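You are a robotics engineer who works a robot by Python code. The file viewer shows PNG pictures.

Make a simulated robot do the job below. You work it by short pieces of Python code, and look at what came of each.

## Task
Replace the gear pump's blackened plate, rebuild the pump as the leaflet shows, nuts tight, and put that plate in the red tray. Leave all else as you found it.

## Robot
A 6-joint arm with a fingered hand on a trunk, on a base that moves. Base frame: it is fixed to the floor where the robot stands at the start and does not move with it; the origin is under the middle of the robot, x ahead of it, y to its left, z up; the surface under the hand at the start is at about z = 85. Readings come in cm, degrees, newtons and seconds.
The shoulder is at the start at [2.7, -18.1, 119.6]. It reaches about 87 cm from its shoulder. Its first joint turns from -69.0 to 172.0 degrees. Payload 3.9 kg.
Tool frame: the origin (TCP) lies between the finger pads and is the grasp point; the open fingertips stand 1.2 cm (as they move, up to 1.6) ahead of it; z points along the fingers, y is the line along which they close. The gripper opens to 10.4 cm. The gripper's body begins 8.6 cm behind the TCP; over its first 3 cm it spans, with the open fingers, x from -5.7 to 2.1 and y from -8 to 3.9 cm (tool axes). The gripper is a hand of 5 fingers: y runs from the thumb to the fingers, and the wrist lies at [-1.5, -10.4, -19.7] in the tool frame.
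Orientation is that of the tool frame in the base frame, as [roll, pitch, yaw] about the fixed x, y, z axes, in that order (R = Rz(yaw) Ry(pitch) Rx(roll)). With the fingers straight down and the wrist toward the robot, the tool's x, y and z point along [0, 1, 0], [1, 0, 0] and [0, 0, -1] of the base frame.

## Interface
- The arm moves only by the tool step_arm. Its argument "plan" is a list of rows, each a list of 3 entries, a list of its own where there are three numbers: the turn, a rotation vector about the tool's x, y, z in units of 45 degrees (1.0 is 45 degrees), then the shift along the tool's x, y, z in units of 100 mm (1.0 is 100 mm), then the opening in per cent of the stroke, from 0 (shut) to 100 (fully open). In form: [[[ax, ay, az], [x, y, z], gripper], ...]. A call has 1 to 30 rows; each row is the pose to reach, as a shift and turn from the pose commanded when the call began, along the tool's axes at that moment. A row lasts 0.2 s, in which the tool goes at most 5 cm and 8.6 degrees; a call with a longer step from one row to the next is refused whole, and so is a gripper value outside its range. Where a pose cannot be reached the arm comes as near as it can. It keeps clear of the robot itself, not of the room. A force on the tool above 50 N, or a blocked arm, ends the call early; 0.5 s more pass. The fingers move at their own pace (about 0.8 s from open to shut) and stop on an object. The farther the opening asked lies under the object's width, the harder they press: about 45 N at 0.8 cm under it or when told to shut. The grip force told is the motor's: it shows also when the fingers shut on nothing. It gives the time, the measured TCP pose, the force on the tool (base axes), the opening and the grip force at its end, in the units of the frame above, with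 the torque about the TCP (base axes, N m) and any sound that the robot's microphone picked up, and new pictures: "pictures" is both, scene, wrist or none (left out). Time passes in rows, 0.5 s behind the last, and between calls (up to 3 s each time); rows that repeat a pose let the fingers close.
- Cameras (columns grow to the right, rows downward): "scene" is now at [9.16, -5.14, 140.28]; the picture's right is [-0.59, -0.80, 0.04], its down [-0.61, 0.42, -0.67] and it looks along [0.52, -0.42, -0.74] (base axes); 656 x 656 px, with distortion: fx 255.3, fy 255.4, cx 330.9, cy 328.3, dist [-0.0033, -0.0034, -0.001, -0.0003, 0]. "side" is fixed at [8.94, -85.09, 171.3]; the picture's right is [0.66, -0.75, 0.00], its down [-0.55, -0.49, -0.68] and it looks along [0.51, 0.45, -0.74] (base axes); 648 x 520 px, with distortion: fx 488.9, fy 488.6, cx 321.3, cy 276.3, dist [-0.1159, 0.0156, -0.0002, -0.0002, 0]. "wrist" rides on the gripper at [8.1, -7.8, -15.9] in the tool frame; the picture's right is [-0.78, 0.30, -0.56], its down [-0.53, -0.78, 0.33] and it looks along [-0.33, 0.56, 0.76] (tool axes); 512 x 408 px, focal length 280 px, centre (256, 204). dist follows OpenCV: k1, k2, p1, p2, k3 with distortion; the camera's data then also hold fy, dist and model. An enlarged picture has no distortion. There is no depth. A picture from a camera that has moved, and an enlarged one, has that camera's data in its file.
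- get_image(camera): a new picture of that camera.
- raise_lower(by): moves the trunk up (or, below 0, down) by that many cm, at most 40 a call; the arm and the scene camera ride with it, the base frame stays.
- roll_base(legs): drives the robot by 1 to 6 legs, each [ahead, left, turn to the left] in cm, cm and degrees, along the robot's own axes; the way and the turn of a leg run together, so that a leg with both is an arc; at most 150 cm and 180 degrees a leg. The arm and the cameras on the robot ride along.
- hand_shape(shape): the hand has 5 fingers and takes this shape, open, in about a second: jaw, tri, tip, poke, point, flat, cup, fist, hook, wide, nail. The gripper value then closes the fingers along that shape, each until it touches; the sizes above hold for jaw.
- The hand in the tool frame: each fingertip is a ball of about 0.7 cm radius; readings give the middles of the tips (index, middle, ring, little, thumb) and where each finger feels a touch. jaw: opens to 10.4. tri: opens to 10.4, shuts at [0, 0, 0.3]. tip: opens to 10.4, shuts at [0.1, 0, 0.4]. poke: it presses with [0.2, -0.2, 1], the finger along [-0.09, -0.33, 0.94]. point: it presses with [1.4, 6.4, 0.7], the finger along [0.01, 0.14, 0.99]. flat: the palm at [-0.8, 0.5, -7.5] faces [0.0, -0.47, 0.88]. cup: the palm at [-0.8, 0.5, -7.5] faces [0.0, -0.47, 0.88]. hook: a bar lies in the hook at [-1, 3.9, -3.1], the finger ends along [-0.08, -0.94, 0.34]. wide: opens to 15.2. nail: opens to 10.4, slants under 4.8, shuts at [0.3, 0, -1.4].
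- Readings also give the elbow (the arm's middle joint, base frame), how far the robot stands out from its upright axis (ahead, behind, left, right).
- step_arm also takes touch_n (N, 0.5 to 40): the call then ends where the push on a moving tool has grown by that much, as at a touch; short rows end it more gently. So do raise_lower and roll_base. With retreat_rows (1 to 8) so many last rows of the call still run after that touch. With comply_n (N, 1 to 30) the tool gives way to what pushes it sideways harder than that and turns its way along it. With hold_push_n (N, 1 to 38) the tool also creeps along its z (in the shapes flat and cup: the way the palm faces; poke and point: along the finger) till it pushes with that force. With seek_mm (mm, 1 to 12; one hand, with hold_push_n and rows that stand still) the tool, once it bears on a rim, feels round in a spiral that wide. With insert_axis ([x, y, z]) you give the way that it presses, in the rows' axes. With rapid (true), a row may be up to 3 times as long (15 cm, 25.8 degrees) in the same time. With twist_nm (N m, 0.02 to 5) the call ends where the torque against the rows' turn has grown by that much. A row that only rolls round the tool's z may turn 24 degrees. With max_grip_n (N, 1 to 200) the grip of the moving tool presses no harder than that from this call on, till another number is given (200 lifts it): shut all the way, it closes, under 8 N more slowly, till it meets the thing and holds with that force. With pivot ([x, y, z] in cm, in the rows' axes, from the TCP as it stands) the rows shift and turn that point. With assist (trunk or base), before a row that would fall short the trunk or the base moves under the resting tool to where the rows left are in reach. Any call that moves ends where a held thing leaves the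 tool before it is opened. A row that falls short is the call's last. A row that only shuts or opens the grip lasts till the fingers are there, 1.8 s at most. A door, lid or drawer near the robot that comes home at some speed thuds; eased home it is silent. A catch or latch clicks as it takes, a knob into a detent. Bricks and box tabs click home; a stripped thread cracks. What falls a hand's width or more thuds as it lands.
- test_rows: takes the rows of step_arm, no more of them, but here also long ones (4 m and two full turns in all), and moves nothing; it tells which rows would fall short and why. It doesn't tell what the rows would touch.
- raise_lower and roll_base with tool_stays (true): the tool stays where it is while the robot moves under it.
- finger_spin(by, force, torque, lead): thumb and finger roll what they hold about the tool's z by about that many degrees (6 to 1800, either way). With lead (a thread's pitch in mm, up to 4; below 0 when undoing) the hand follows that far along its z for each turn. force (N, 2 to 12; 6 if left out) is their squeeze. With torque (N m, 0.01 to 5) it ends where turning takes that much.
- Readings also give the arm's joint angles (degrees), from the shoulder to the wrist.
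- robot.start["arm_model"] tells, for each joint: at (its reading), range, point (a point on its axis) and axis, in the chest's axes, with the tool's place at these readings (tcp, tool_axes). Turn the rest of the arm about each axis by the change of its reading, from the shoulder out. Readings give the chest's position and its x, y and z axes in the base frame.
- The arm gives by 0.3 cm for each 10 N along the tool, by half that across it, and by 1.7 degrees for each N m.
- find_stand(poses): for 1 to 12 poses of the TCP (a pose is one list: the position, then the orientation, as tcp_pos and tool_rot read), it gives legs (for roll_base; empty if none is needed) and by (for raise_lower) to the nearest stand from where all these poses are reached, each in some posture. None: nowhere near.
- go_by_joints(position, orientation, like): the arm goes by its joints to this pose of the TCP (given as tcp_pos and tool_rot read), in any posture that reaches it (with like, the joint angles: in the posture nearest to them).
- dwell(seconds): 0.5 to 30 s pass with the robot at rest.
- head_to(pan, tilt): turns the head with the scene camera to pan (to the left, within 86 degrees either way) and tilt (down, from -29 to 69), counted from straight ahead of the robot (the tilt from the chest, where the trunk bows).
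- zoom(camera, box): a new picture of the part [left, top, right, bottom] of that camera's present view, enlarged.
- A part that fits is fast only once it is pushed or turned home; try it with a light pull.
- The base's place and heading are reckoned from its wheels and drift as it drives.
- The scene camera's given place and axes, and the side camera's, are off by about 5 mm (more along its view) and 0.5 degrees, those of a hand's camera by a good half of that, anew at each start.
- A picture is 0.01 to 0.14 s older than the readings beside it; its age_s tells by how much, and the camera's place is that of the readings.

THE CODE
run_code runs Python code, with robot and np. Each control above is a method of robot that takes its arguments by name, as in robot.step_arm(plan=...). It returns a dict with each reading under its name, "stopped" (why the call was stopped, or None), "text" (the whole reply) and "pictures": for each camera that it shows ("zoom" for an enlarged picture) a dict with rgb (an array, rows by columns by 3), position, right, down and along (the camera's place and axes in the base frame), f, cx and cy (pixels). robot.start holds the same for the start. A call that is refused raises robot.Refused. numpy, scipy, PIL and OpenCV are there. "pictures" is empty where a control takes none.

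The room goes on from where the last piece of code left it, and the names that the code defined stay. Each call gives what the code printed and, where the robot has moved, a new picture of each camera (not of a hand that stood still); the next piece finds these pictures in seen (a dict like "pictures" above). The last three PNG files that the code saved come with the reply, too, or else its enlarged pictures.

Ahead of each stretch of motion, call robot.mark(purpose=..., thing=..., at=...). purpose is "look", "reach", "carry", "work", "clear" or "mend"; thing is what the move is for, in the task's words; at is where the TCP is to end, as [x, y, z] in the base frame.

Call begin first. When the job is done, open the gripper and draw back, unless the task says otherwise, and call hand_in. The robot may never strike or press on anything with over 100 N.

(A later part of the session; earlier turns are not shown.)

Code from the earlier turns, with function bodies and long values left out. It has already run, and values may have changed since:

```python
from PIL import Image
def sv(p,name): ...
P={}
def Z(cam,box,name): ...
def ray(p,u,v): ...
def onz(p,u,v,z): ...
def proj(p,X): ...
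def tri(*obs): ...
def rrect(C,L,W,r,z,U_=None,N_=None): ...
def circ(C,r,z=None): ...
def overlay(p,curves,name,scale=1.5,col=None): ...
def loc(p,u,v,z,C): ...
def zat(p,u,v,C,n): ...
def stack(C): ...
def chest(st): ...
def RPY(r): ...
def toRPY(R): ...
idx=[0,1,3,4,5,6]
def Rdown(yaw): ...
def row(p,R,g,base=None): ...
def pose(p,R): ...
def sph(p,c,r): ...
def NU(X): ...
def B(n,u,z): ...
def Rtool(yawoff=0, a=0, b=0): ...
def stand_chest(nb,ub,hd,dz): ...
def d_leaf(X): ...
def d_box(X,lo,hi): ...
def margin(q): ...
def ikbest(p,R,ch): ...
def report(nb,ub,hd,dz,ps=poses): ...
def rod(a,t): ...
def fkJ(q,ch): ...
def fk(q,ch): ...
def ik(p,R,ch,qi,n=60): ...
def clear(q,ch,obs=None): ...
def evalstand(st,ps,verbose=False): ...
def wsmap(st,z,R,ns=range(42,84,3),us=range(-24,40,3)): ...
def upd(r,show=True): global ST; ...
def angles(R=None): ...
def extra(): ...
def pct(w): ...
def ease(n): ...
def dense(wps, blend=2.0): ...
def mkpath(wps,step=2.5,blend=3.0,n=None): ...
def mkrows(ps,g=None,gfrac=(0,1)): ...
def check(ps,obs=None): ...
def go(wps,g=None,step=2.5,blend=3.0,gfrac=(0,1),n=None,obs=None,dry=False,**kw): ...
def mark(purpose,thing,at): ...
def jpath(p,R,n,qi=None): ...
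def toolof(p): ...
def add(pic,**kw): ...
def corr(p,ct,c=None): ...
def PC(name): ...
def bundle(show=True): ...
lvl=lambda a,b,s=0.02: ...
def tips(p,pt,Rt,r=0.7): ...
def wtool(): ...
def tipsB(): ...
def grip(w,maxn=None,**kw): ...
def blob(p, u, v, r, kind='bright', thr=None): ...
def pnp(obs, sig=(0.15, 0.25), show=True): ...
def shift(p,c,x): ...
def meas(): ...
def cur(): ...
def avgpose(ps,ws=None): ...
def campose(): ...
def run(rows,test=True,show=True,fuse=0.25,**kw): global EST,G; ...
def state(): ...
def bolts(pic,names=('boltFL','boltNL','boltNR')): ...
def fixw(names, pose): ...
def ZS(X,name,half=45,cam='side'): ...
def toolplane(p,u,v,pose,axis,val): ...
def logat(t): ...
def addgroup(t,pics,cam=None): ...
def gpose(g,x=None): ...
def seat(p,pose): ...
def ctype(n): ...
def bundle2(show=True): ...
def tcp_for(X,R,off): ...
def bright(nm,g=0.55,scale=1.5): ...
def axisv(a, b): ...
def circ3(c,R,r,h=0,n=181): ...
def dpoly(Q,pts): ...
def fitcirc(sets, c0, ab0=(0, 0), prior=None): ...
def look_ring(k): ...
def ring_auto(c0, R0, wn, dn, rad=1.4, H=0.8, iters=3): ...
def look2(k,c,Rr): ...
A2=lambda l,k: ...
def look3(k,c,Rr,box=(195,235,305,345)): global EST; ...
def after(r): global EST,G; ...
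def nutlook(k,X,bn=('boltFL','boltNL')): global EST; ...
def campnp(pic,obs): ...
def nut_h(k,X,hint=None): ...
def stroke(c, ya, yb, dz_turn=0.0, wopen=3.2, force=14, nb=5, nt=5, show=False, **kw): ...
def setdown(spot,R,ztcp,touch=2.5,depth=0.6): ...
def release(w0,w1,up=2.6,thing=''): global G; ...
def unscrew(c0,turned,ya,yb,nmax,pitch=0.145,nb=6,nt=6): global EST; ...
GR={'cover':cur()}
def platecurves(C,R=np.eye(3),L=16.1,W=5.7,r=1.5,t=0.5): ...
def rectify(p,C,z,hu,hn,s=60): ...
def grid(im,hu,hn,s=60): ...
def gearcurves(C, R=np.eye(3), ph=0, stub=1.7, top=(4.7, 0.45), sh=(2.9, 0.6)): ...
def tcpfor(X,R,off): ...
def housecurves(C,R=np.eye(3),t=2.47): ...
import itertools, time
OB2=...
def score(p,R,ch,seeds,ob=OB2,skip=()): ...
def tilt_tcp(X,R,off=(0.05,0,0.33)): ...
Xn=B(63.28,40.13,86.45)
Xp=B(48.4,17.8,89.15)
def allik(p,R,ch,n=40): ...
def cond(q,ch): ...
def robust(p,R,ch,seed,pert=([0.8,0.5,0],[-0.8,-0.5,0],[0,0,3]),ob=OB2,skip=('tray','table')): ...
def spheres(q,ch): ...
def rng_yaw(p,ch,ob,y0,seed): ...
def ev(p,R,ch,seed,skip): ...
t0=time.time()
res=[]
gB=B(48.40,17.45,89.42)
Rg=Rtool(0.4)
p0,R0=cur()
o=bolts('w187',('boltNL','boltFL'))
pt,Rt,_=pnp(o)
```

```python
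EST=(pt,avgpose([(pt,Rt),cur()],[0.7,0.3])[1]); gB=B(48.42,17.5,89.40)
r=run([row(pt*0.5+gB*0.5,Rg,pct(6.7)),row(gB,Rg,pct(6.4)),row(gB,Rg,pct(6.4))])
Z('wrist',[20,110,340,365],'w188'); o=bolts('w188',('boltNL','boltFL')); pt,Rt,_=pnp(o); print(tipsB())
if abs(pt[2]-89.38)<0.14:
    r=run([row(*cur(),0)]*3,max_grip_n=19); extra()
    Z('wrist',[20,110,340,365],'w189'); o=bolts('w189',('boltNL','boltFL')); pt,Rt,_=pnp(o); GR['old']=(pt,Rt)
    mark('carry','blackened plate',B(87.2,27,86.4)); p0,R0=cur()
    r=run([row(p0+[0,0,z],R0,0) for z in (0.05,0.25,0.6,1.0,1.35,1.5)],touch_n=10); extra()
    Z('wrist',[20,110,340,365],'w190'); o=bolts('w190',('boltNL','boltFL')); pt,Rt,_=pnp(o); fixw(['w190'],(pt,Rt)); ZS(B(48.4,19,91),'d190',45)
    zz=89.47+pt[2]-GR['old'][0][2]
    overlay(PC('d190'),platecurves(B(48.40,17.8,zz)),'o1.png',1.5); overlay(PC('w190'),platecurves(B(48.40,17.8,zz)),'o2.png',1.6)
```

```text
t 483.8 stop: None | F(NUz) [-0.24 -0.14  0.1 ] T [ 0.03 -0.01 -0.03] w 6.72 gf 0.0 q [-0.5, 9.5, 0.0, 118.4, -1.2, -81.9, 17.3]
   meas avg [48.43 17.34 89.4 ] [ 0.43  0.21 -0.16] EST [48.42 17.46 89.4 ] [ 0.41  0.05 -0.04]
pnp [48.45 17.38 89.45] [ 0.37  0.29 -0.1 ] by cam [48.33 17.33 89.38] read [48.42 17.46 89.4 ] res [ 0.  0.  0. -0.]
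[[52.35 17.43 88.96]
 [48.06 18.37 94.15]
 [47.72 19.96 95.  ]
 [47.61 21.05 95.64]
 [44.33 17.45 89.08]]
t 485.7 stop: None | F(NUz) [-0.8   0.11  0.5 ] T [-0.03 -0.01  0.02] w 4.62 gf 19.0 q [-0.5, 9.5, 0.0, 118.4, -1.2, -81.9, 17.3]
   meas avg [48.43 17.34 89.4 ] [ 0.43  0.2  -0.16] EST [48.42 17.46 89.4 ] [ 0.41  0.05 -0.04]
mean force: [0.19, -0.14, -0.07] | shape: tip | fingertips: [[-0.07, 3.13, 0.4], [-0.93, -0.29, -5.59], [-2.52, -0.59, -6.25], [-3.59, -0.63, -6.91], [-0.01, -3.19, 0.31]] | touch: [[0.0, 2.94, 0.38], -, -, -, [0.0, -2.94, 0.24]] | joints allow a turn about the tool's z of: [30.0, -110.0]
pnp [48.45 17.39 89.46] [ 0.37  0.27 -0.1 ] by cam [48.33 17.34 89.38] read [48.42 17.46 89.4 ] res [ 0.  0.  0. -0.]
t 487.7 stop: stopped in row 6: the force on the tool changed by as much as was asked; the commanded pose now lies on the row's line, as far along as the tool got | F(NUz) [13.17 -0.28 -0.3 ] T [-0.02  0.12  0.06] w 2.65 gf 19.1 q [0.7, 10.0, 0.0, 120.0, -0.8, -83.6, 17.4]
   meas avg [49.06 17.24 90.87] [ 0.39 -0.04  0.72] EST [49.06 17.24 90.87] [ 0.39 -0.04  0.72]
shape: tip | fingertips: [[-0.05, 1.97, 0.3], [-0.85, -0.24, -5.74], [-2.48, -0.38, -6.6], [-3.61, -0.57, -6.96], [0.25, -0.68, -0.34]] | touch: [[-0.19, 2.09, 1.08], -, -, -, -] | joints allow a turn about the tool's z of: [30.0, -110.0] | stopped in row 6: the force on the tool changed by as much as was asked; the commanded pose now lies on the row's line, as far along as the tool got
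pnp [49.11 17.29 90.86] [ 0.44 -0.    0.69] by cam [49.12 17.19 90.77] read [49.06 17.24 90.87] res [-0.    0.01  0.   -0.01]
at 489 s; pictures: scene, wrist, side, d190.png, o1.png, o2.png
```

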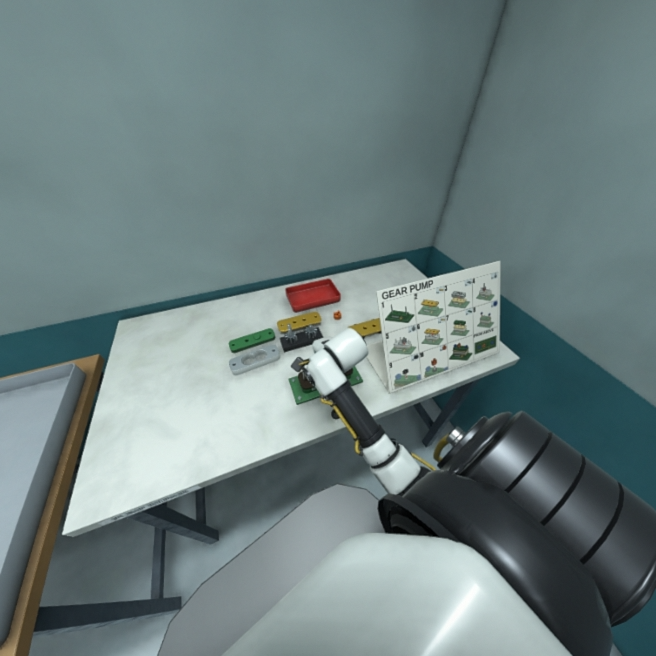

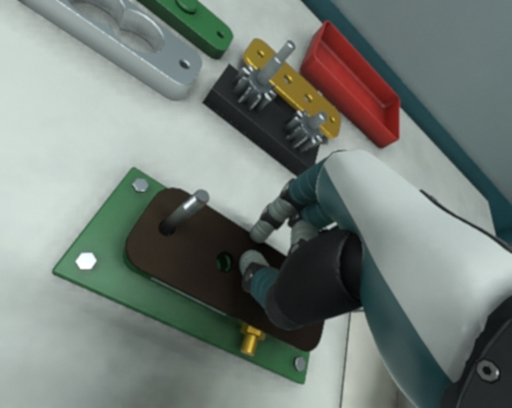

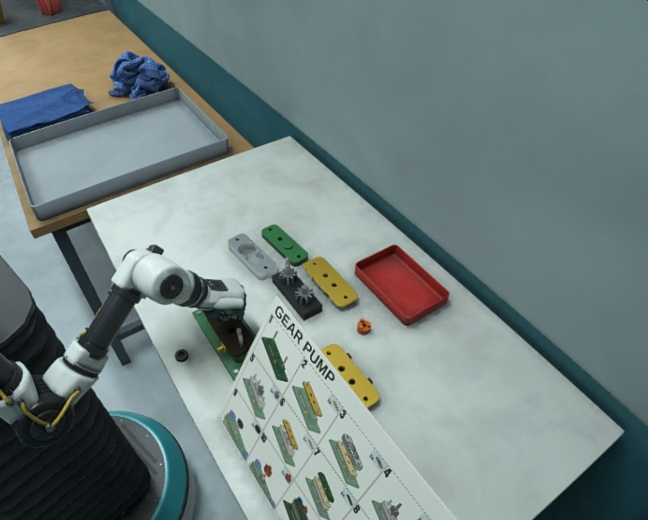

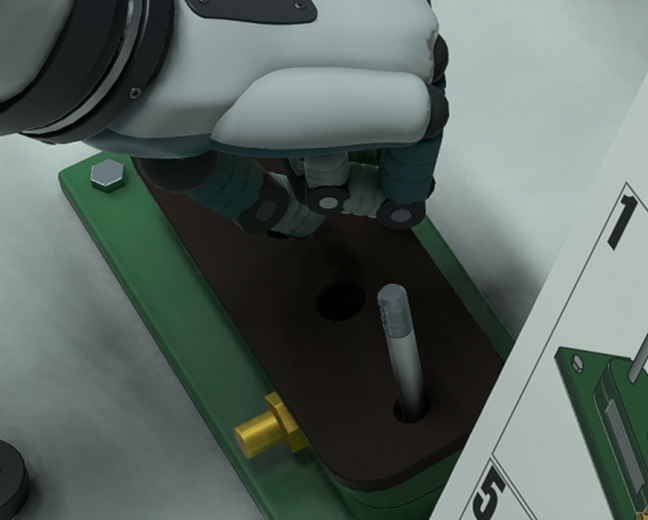

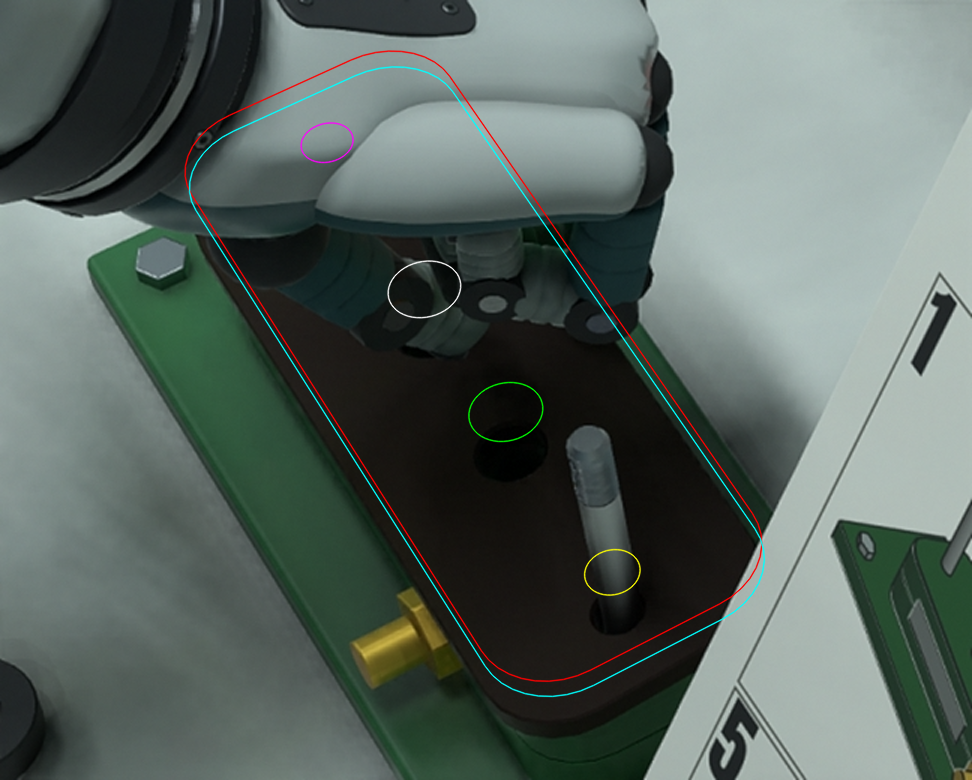

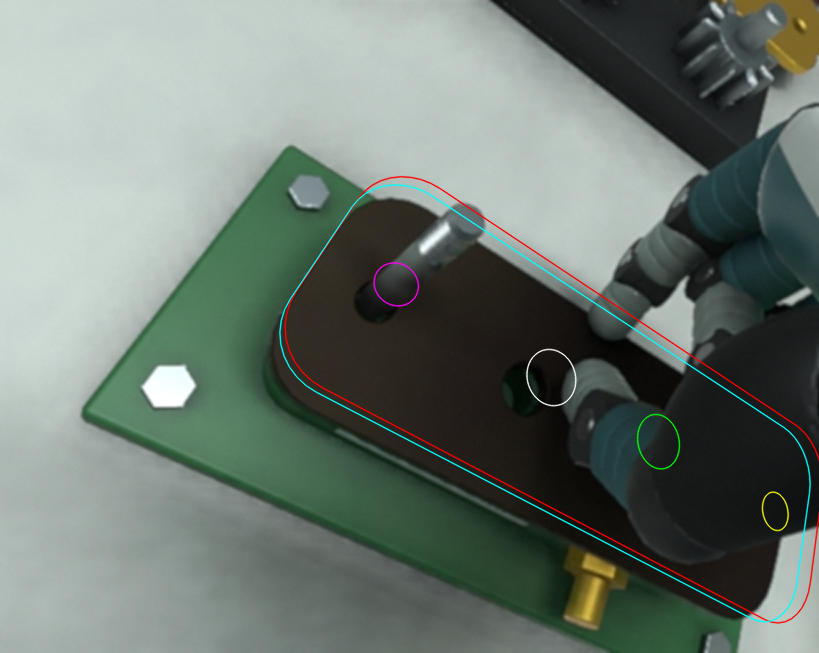

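```python
EST=(B(48.45,17.39,90.87),Rtool(0.4,0.2,-0.1)); p0,R0=cur(); gB=B(48.42,17.75,89.40); mark('mend','blackened plate',gB)
hov=B(48.42,17.75,91.6)
r=run([row(p0,R0,pct(5)),row(p0+[0,0,0.3],R0,pct(6.5)),row(hov,Rg,pct(7.5))],max_grip_n=40)
r=robot.hand_shape(shape='tri'); upd(r); G=100
Z('wrist',[20,110,340,365],'w191'); o=bolts('w191',('boltNL','boltFL')); pt,Rt,_=pnp(o); EST=avgpose([(pt,Rt),cur()],[0.8,0.2])
r=go([(gB,Rg)],g=pct(6.5),n=7,touch_n=6,obs=OB2); extra()
Z('wrist',[20,110,340,365],'w192'); o=bolts('w192',('boltNL','boltFL')); pt,Rt,_=pnp(o); fixw(['w192'],(pt,Rt)); print(tipsB()); ZS(B(48.4,19,91),'d192',45)
overlay(PC('d192'),platecurves(B(48.40,17.8,89.47)),'o1.png',1.5); overlay(PC('w192'),platecurves(B(48.40,17.8,89.47)),'o2.png',1.6)
```

```text
t 491.2 stop: None | F(NUz) [-0.92  0.04  0.3 ] T [-0.01  0.01  0.03] w 7.81 gf 0.0 q [0.5, 11.6, 0.0, 121.1, 0.5, -85.4, 18.2]
   meas avg [48.46 17.8  91.57] [0.43 0.11 0.08] EST [48.43 17.76 91.59] [0.41 0.03 0.02]
t 492.1 stop: None | F(NUz) [-0.16  0.97  0.3 ] T [-0.01  0.   -0.01] w 9.41 gf 0.0 q [0.5, 11.5, 0.0, 121.1, 0.5, -85.5, 18.2]
pnp [48.46 17.84 91.52] [0.39 0.19 0.02] by cam [48.52 17.78 91.56] read [48.43 17.76 91.59] res [ 0.  0. -0.  0.]
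check: margin 23.7 max dq 0.9 {'leaf': (9.8, 'palm'), 'stud': (1.3, 'palm'), 'gear': (9.2, 'palm'), 'table': (8.2, 'palm'), 'tray': (26.9, 'palm'), 'col': (1.7, 'elbow')} q end [ -1.  11.   0. 118.  -0. -81.  18.]
t 494.7 stop: None | F(NUz) [-0.19  0.05  0.9 ] T [ 0.   -0.02 -0.02] w 7.17 gf 25.0 q [-1.0, 10.8, 0.0, 118.7, 0.1, -81.2, 18.3]
   meas avg [48.52 17.64 89.42] [ 0.4  -0.29  0.18] EST [48.45 17.72 89.4 ] [ 0.4  -0.07  0.05]
shape: tri | fingertips: [[0.84, 3.87, 0.43], [-0.96, 3.91, 0.41], [-2.48, -0.68, -5.55], [-3.59, -0.8, -6.23], [-0.02, -4.43, 0.36]] | joints allow a turn about the tool's z of: [40.0, -110.0]
pnp [48.49 17.65 89.46] [ 0.38 -0.27  0.26] by cam [48.49 17.62 89.47] read [48.45 17.72 89.4 ] res [ 0.  0. -0. -0.]
[[52.31 16.86 88.98]
 [52.36 18.66 89.  ]
 [47.78 20.22 94.95]
 [47.67 21.33 95.63]
 [44.02 17.77 89.04]]
at 495 s; pictures: scene, wrist, side, d192.png, o1.png, o2.png
```

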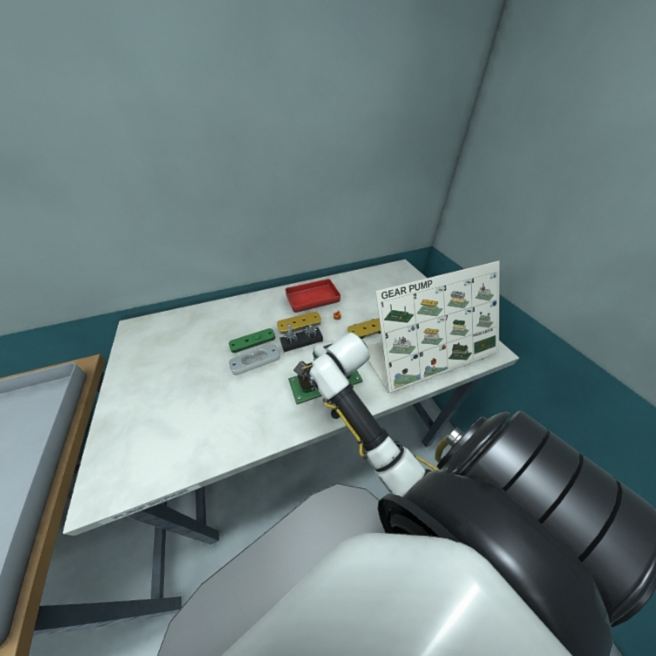

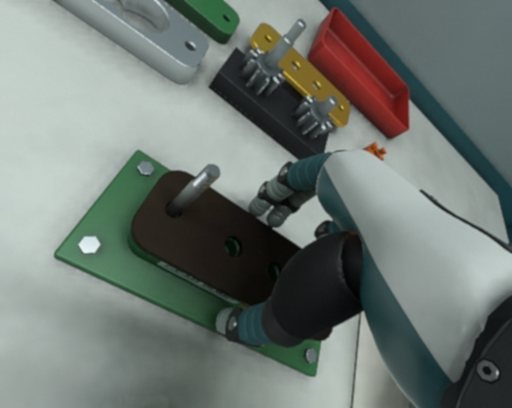

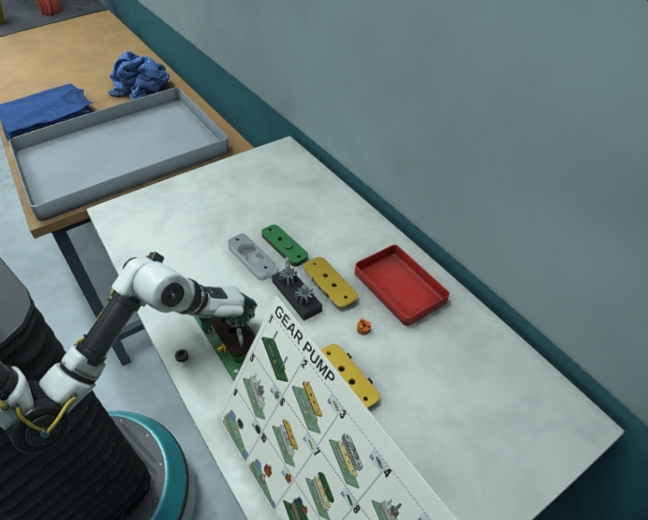

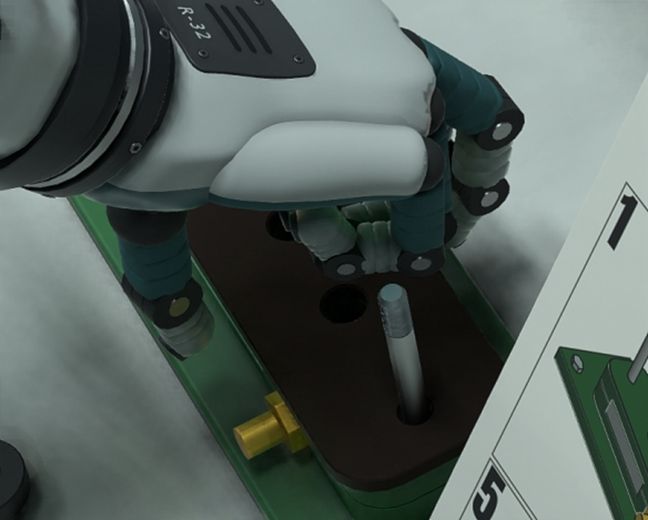

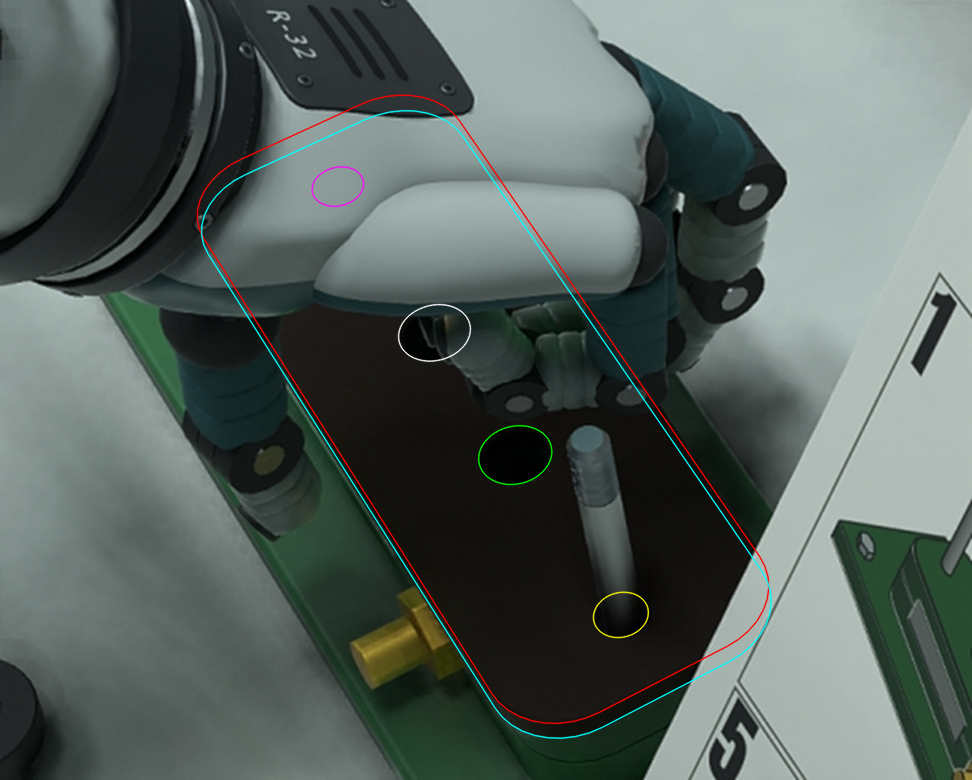

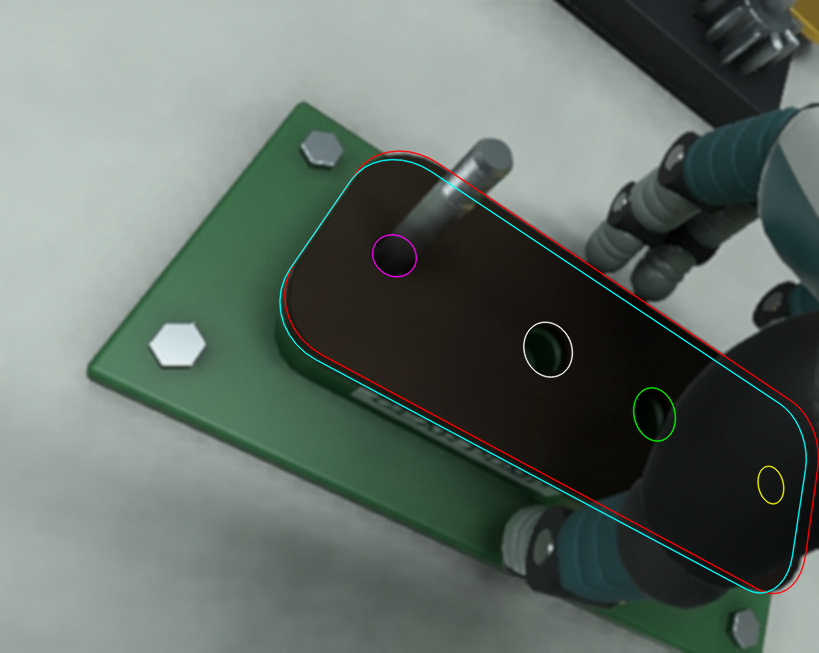

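```python
EST=(pt,avgpose([(pt,Rt),cur()],[0.7,0.3])[1]); gB=B(48.44,17.78,89.32); Rg=Rtool(0.4,0,0.7)
r=run([row(gB,Rg,pct(6.4)),row(gB,Rg,pct(6.4))])
Z('wrist',[20,110,340,365],'w193'); o=bolts('w193',('boltNL','boltFL')); pt,Rt,_=pnp(o); print(tipsB())
if abs(pt[2]-89.32)<0.12:
    r=run([row(*cur(),0)]*3,max_grip_n=19); extra()
    Z('wrist',[20,110,340,365],'w194'); o=bolts('w194',('boltNL','boltFL')); pt,Rt,_=pnp(o); GR['old']=(pt,Rt)
    mark('carry','blackened plate',B(87.2,27,86.4)); p0,R0=cur()
    r=run([row(p0+[0,0,z],R0,0) for z in (0.05,0.25,0.6,1.0,1.35,1.5)],touch_n=10); extra()
    Z('wrist',[20,110,340,365],'w195'); o=bolts('w195',('boltNL','boltFL')); pt,Rt,_=pnp(o); fixw(['w195'],(pt,Rt)); ZS(B(48.4,19,91),'d195',45)
    zz=89.45+pt[2]-GR['old'][0][2]
    overlay(PC('d195'),platecurves(B(48.40,17.8,zz)),'o1.png',1.5); overlay(PC('w195'),platecurves(B(48.40,17.8,zz)),'o2.png',1.6)
```

```text
t 495.6 stop: None | F(NUz) [ 0.17 -0.15 -0.2 ] T [ 0.    0.01 -0.01] w 6.63 gf 0.0 q [-1.7, 11.1, 0.0, 118.8, 0.0, -80.3, 18.5]
   meas avg [48.43 17.85 89.39] [ 0.44 -0.23  0.62] EST [48.44 17.8  89.34] [ 0.41 -0.06  0.68]
pnp [48.4  17.85 89.35] [ 0.37 -0.12  0.62] by cam [48.42 17.9  89.44] read [48.44 17.8  89.34] res [ 0.   -0.   -0.01  0.  ]
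[[52.34 16.88 88.97]
 [52.41 18.68 88.96]
 [47.71 20.29 94.88]
 [47.56 21.39 95.42]
 [44.31 17.82 88.92]]
t 497.5 stop: None | F(NUz) [ 0.67 -0.59  0.4 ] T [ 0.01 -0.    0.04] w 4.93 gf 19.1 q [-1.7, 11.1, 0.0, 118.8, 0.0, -80.3, 18.5]
   meas avg [48.45 17.83 89.35] [ 0.45 -0.24  0.6 ] EST [48.44 17.8  89.34] [ 0.41 -0.06  0.68]
mean force: [0.73, -0.14, 0.13] | shape: tri | fingertips: [[0.9, 3.23, 0.37], [-0.87, 3.3, 0.43], [-2.54, -0.6, -6.4], [-3.69, -0.74, -6.86], [0.06, -3.37, 0.29]] | touch: [[0.92, 2.89, 0.39], [-0.92, 2.93, 0.44], -, -, [0.03, -2.92, 0.28]] | joints allow a turn about the tool's z of: [40.0, -110.0]
pnp [48.42 17.83 89.32] [ 0.4  -0.15  0.58] by cam [48.44 17.89 89.4 ] read [48.44 17.8  89.34] res [ 0.   -0.   -0.01  0.  ]
t 499.0 stop: None | F(NUz) [ 0.08 -0.85 -4.  ] T [ 0.01 -0.03 -0.01] w 4.35 gf 19.2 q [-0.7, 11.8, 0.0, 120.6, 0.6, -83.2, 18.7]
   meas avg [48.5  17.87 90.68] [ 0.41 -0.25  0.47] EST [48.44 17.8  90.84] [ 0.41 -0.06  0.68]
shape: tri | fingertips: [[0.86, 2.97, 0.36], [-0.95, 3.03, 0.3], [-2.51, -0.4, -6.58], [-3.56, -0.54, -7.13], [-0.03, -3.09, 0.26]] | touch: [[0.9, 2.95, 0.39], [-0.95, 2.88, 0.23], -, -, [0.03, -2.85, 0.28]] | joints allow a turn about the tool's z of: [40.0, -110.0]
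pnp [48.48 17.9  90.69] [ 0.41 -0.21  0.45] by cam [48.56 17.86 90.65] read [48.44 17.8  90.84] res [-0.    0.01  0.   -0.  ]
at 499 s; pictures: scene, wrist, side, d195.png, o1.png, o2.png
```

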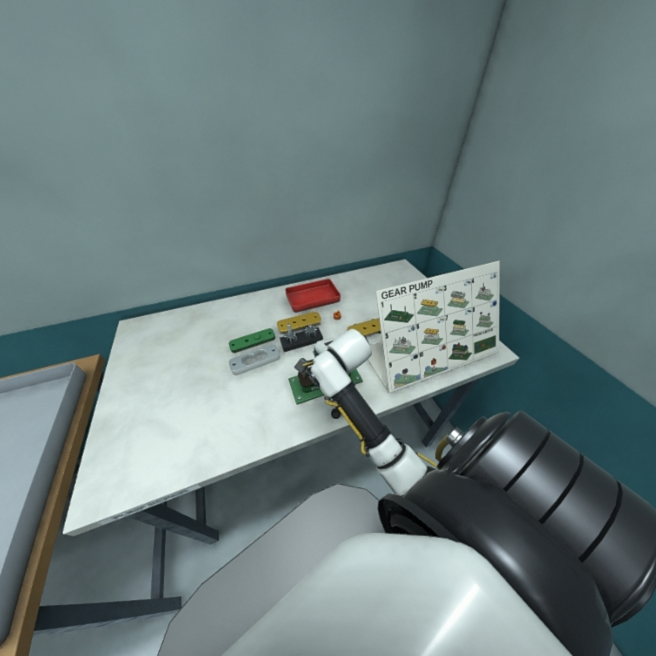

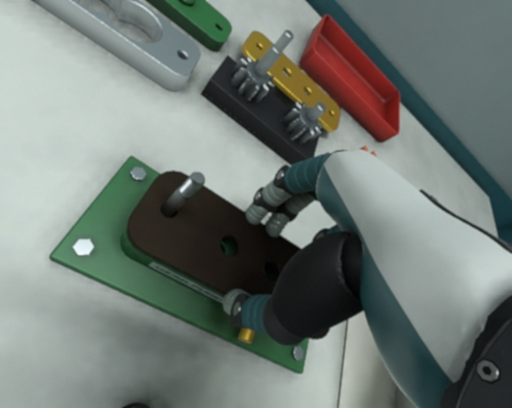

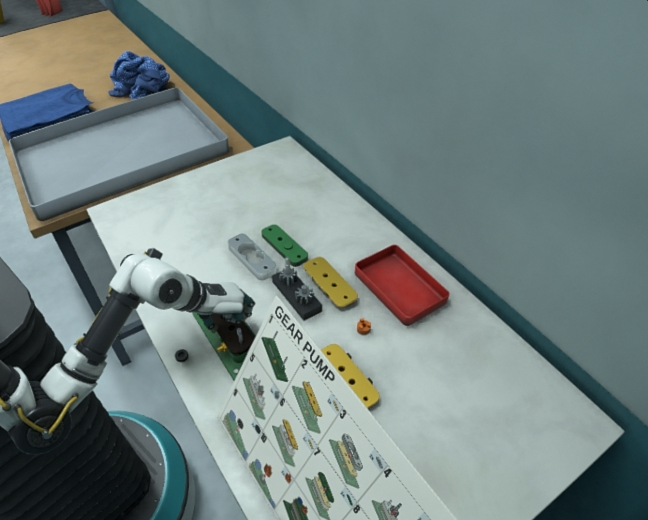

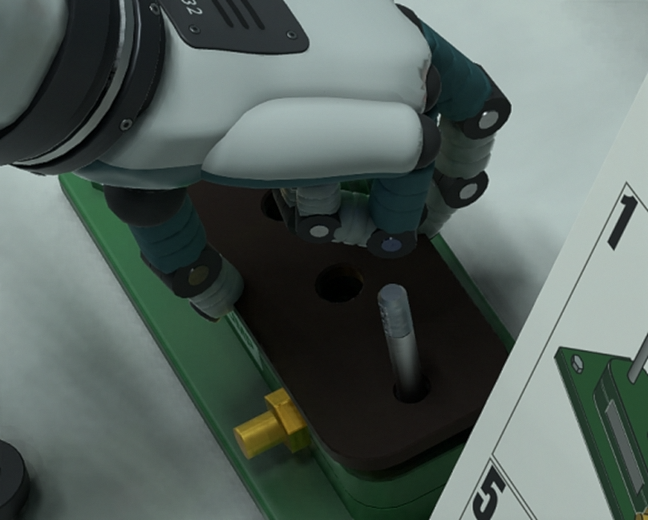

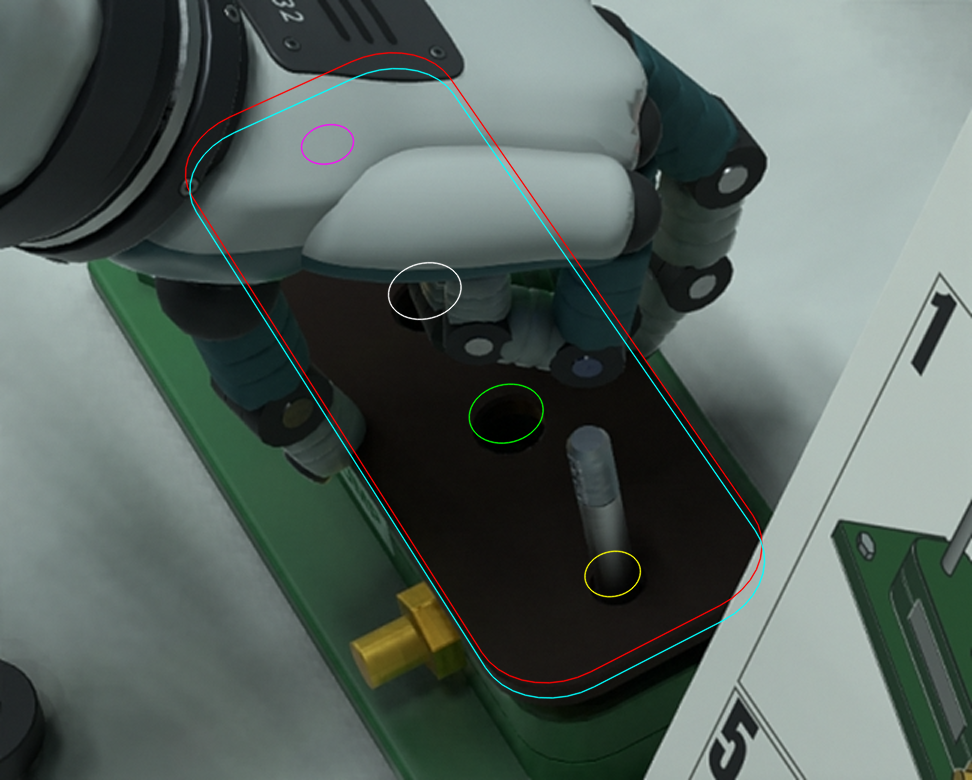

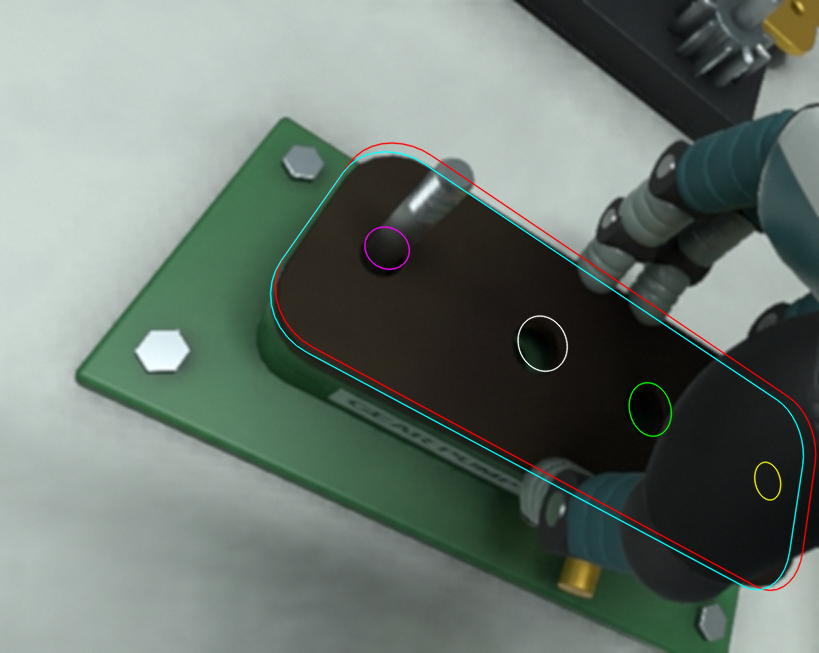

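```python
def brighten(p,g=0.45):
    q=dict(p); q['rgb']=(255*(p['rgb']/255.)**g).astype(np.uint8); return q
Z('wrist',[40,130,340,370],'w196'); fixw(['w196'],(pt,Rt))
X,e=tri((PC('w195'),337.5,218),(PC('d195'),277,207)); print('approx',NU(X),e)
for z in (90.45,90.6):
    overlay(brighten(PC('w196')),platecurves(B(48.40,17.8,z)),'t.png',1.6); a=np.array(Image.open('t.png'))
    overlay(brighten(PC('d195')),platecurves(B(48.40,17.8,z)),'t.png',1.256); b=np.array(Image.open('t.png'))
    Image.fromarray(np.hstack([a[:650],b[:650]])).save('o%d.png'%(1 if z<90.5 else 2))
pU=toolof(P['w124']); print('upper plate holes in tool frame if top at z:',[(z,np.round(toolplane(PC('w124'),224,134,pU,2,z),2),np.round(toolplane(PC('w124'),326,198,pU,2,z),2)) for z in (-0.1,0.1)])
```

```text
approx [48.21 16.11 90.57] [0.12, 0.12]
upper plate holes in tool frame if top at z: [(-0.1, array([ 6.33, -0.15, -0.1 ]), array([ 1.87, -0.24, -0.1 ])), (0.1, array([ 6.3 , -0.06,  0.1 ]), array([ 1.79, -0.15,  0.1 ]))]
at 499 s; pictures: o1.png, t.png, o2.png
```

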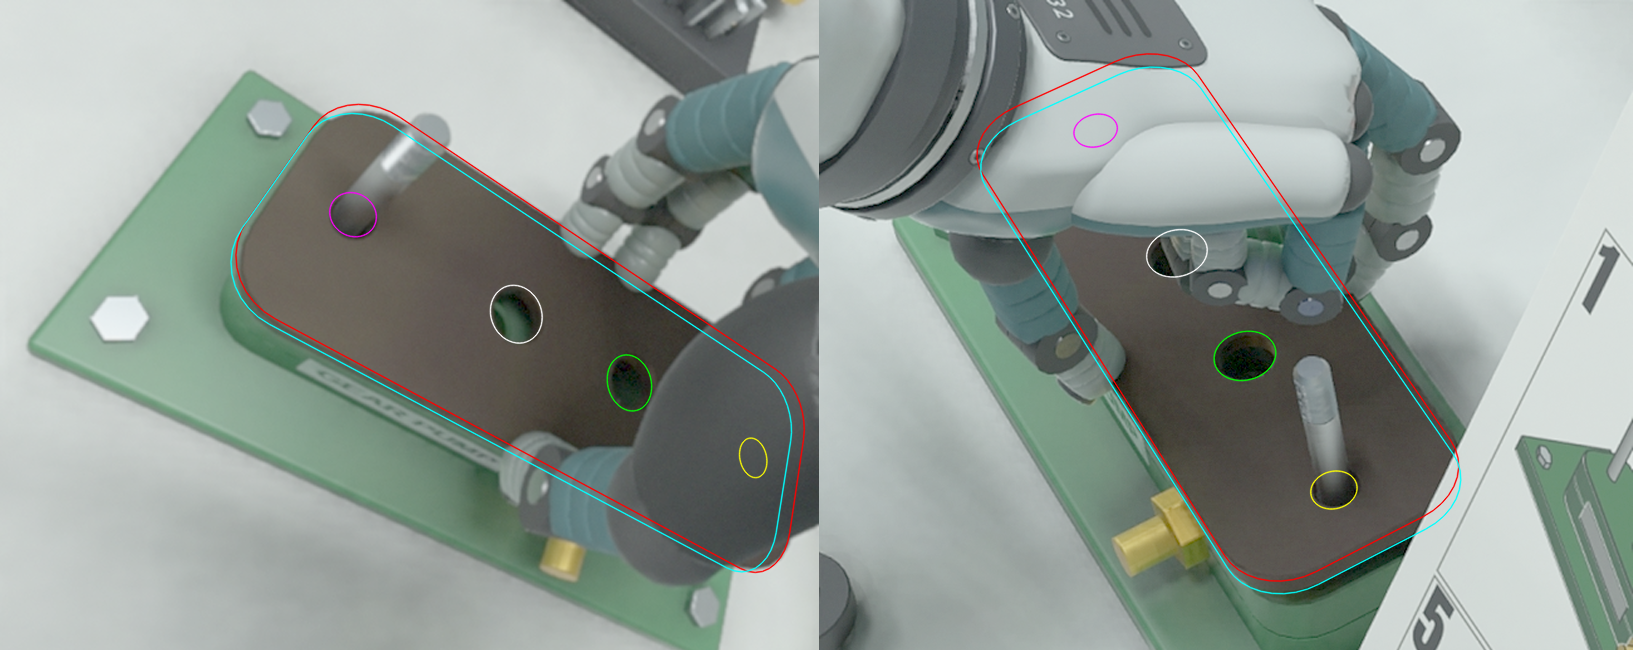

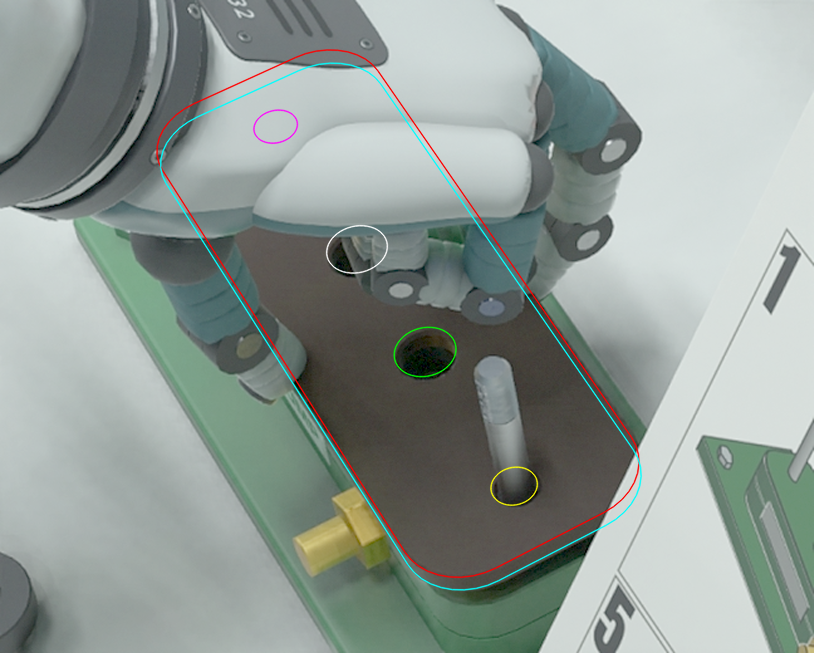

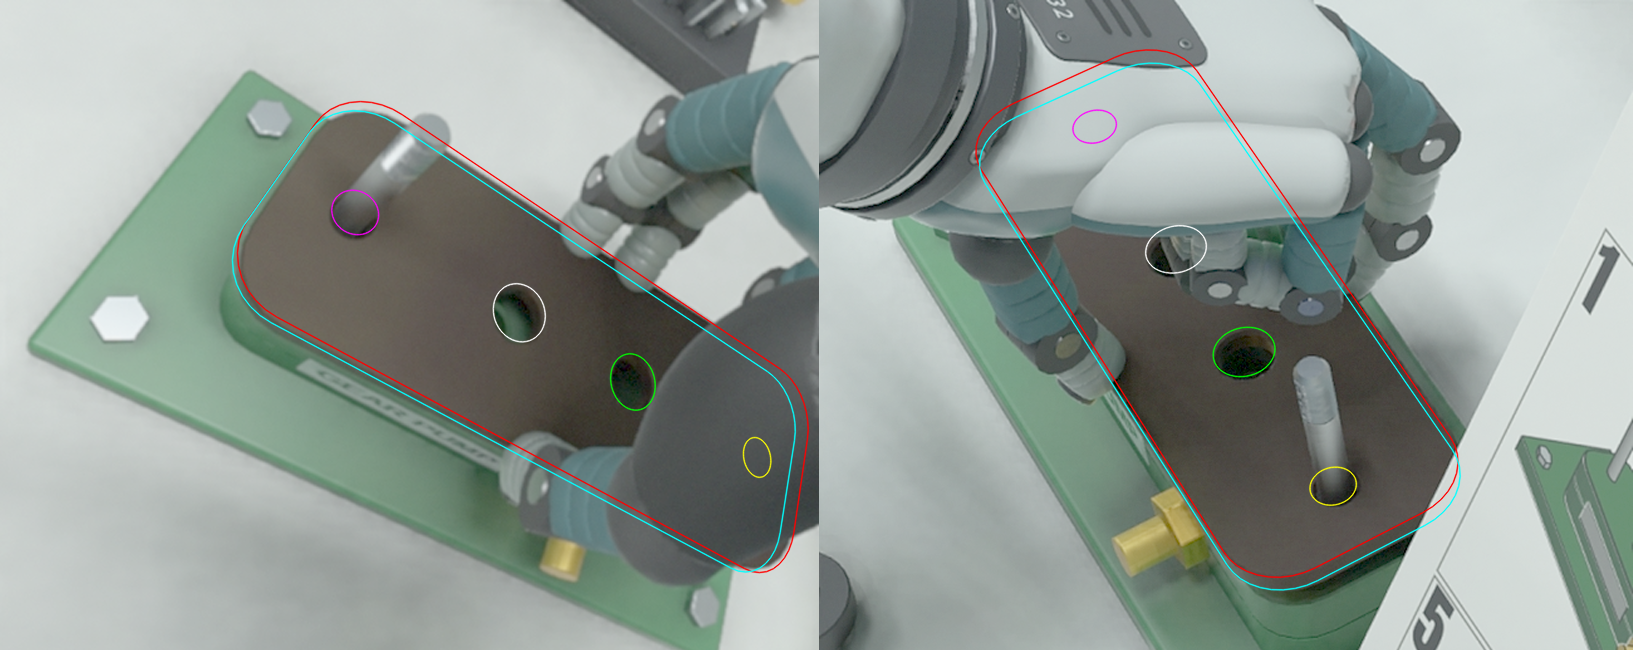

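```python
mark('mend','blackened plate',B(48.44,17.8,89.3)); p0,R0=cur(); tgt=p0*[1,1,0]+[0,0,89.15]
r=run([row(p0+(tgt-p0)*t,R0,0) for t in (0.1,0.35,0.6,0.8,0.93,1)],touch_n=22); extra()
Z('wrist',[20,110,340,365],'w197'); o=bolts('w197',('boltNL','boltFL')); pt,Rt,_=pnp(o)
```

```text
t 500.6 stop: None | F(NUz) [1.49 0.54 6.9 ] T [-0.01 -0.03 -0.04] w 4.29 gf 18.9 q [-1.5, 11.1, 0.0, 119.0, -0.1, -80.3, 18.6]
   meas avg [48.48 17.79 89.6 ] [ 0.45 -0.18  0.99] EST [48.44 17.8  89.15] [ 0.41 -0.06  0.68]
shape: tri | fingertips: [[0.91, 2.89, 0.42], [-0.9, 2.83, 0.35], [-2.51, -0.4, -6.58], [-3.56, -0.54, -7.13], [-0.03, -3.09, 0.26]] | touch: [[0.93, 2.79, 0.36], [-0.88, 2.85, 0.25], -, -, [0.03, -2.98, 0.29]] | joints allow a turn about the tool's z of: [40.0, -110.0]
pnp [48.51 17.81 89.55] [ 0.4  -0.23  0.97] by cam [48.55 17.72 89.58] read [48.44 17.8  89.15] res [ 0.  0. -0.  0.]
at 501 s; pictures: scene, wrist, side, w197.png
```

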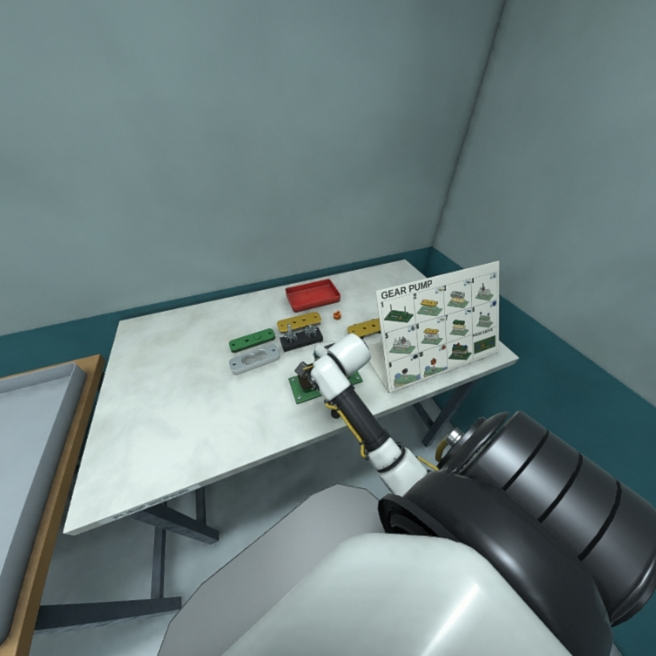

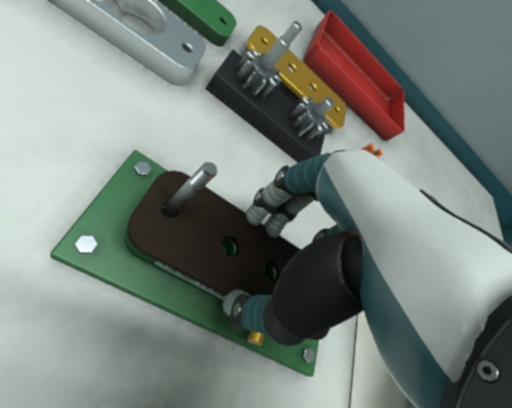

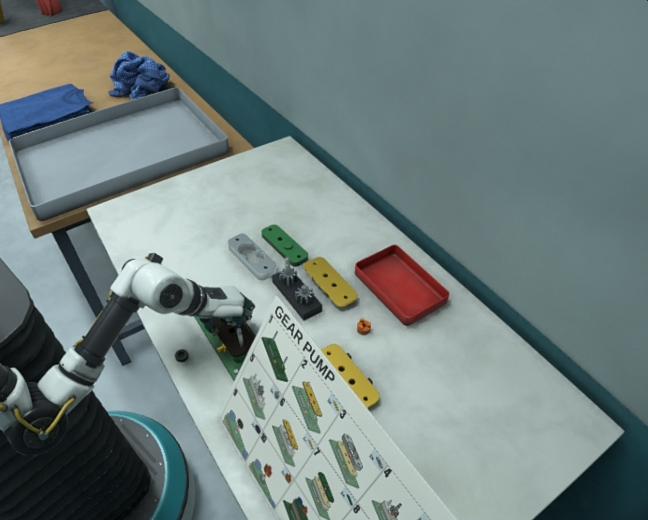

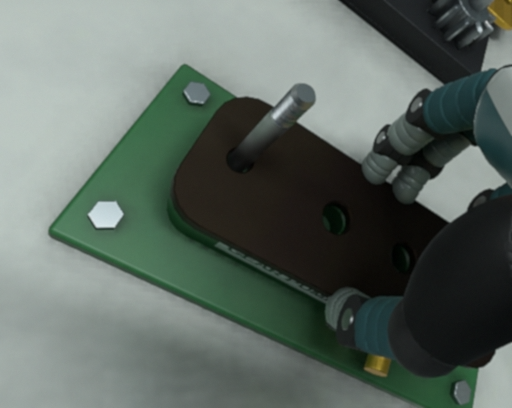

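```python
p0,R0=cur()
r=run([row(p0-[0,0,z],R0,0) for z in (0.12,0.3,0.4)],max_grip_n=16.5,touch_n=15); extra()
Z('wrist',[20,110,340,365],'w198'); o=bolts('w198',('boltNL','boltFL')); pt,Rt,_=pnp(o)
mark('carry','blackened plate',B(87.2,27,86.4)); p0,R0=cur()
r=go([(B(48.44,17.8,91.3),R0)],n=7,touch_n=30,obs=OB2); extra()
Z('wrist',[40,130,340,370],'w199'); o=bolts('w199',('boltNL','boltFL')); pt,Rt,_=pnp(o); fixw(['w199'],(pt,Rt)); ZS(B(48.4,19,91),'d199',45)
def two(wn,dn,cs,f):
    overlay(brighten(PC(wn)),cs,'t.png',1.6); a=np.array(Image.open('t.png')); overlay(brighten(PC(dn)),cs,'t.png',1.256); b=np.array(Image.open('t.png'))
    Image.fromarray(np.hstack([a[:650],b[:650]])).save(f); import os; os.remove('t.png')
two('w199','d199',platecurves(B(48.41,17.8,pt[2])),'o1.png')
```

```text
t 501.6 stop: None | F(NUz) [ 0.57 -0.98 11.2 ] T [-0.02 -0.03 -0.03] w 4.3 gf 16.4 q [-1.5, 11.1, 0.0, 118.6, -0.2, -79.8, 18.4]
   meas avg [48.58 17.86 89.41] [ 0.46 -0.05  1.25] EST [48.44 17.8  88.75] [ 0.41 -0.06  0.68]
shape: tri | fingertips: [[0.91, 2.89, 0.42], [-0.94, 2.95, 0.39], [-2.51, -0.4, -6.58], [-3.56, -0.54, -7.13], [-0.05, -3.3, 0.31]] | touch: [[0.94, 2.81, 0.49], [-0.85, 2.77, 0.38], -, -, [-0.02, -3.01, 0.34]] | joints allow a turn about the tool's z of: [40.0, -110.0]
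pnp [48.56 17.8  89.42] [ 0.47 -0.12  1.21] by cam [48.57 17.8  89.37] read [48.44 17.8  88.75] res [-0.  0.  0. -0.]
check: margin 23.8 max dq 1.4 {'leaf': (9.8, 'palm'), 'stud': (1.1, 'palm'), 'gear': (9.2, 'palm'), 'table': (7.6, 'palm'), 'tray': (26.9, 'palm'), 'col': (1.7, 'elbow')} q end [  0.  12.   0. 120.   1. -84.  18.]
t 503.8 stop: stopped in row 7: the held thing left the tool; the commanded pose is now the measured one | F(NUz) [ 1.38 -0.26  0.  ] T [-0.02 -0.   -0.02] w 1.4 gf 0.0 q [0.1, 11.3, 0.0, 121.2, 0.3, -84.7, 18.2]
   meas avg [48.49 17.76 91.43] [0.38 0.   0.49] EST [48.49 17.76 91.43] [0.38 0.   0.49]
shape: tri | fingertips: [[0.92, 1.47, 0.41], [-0.91, 1.48, 0.46], [-2.48, -0.74, -5.58], [-3.65, -0.81, -6.26], [-0.07, -1.54, 0.29]] | joints allow a turn about the tool's z of: [90.0, -110.0] | stopped in row 7: the held thing left the tool; the commanded pose is now the measured one
pnp [48.42 17.74 91.36] [0.38 0.02 0.44] by cam [48.54 17.78 91.41] read [48.49 17.76 91.43] res [ 0.  0. -0.  0.]
at 504 s; pictures: scene, wrist, side, w199.png, d199.png, o1.png
```

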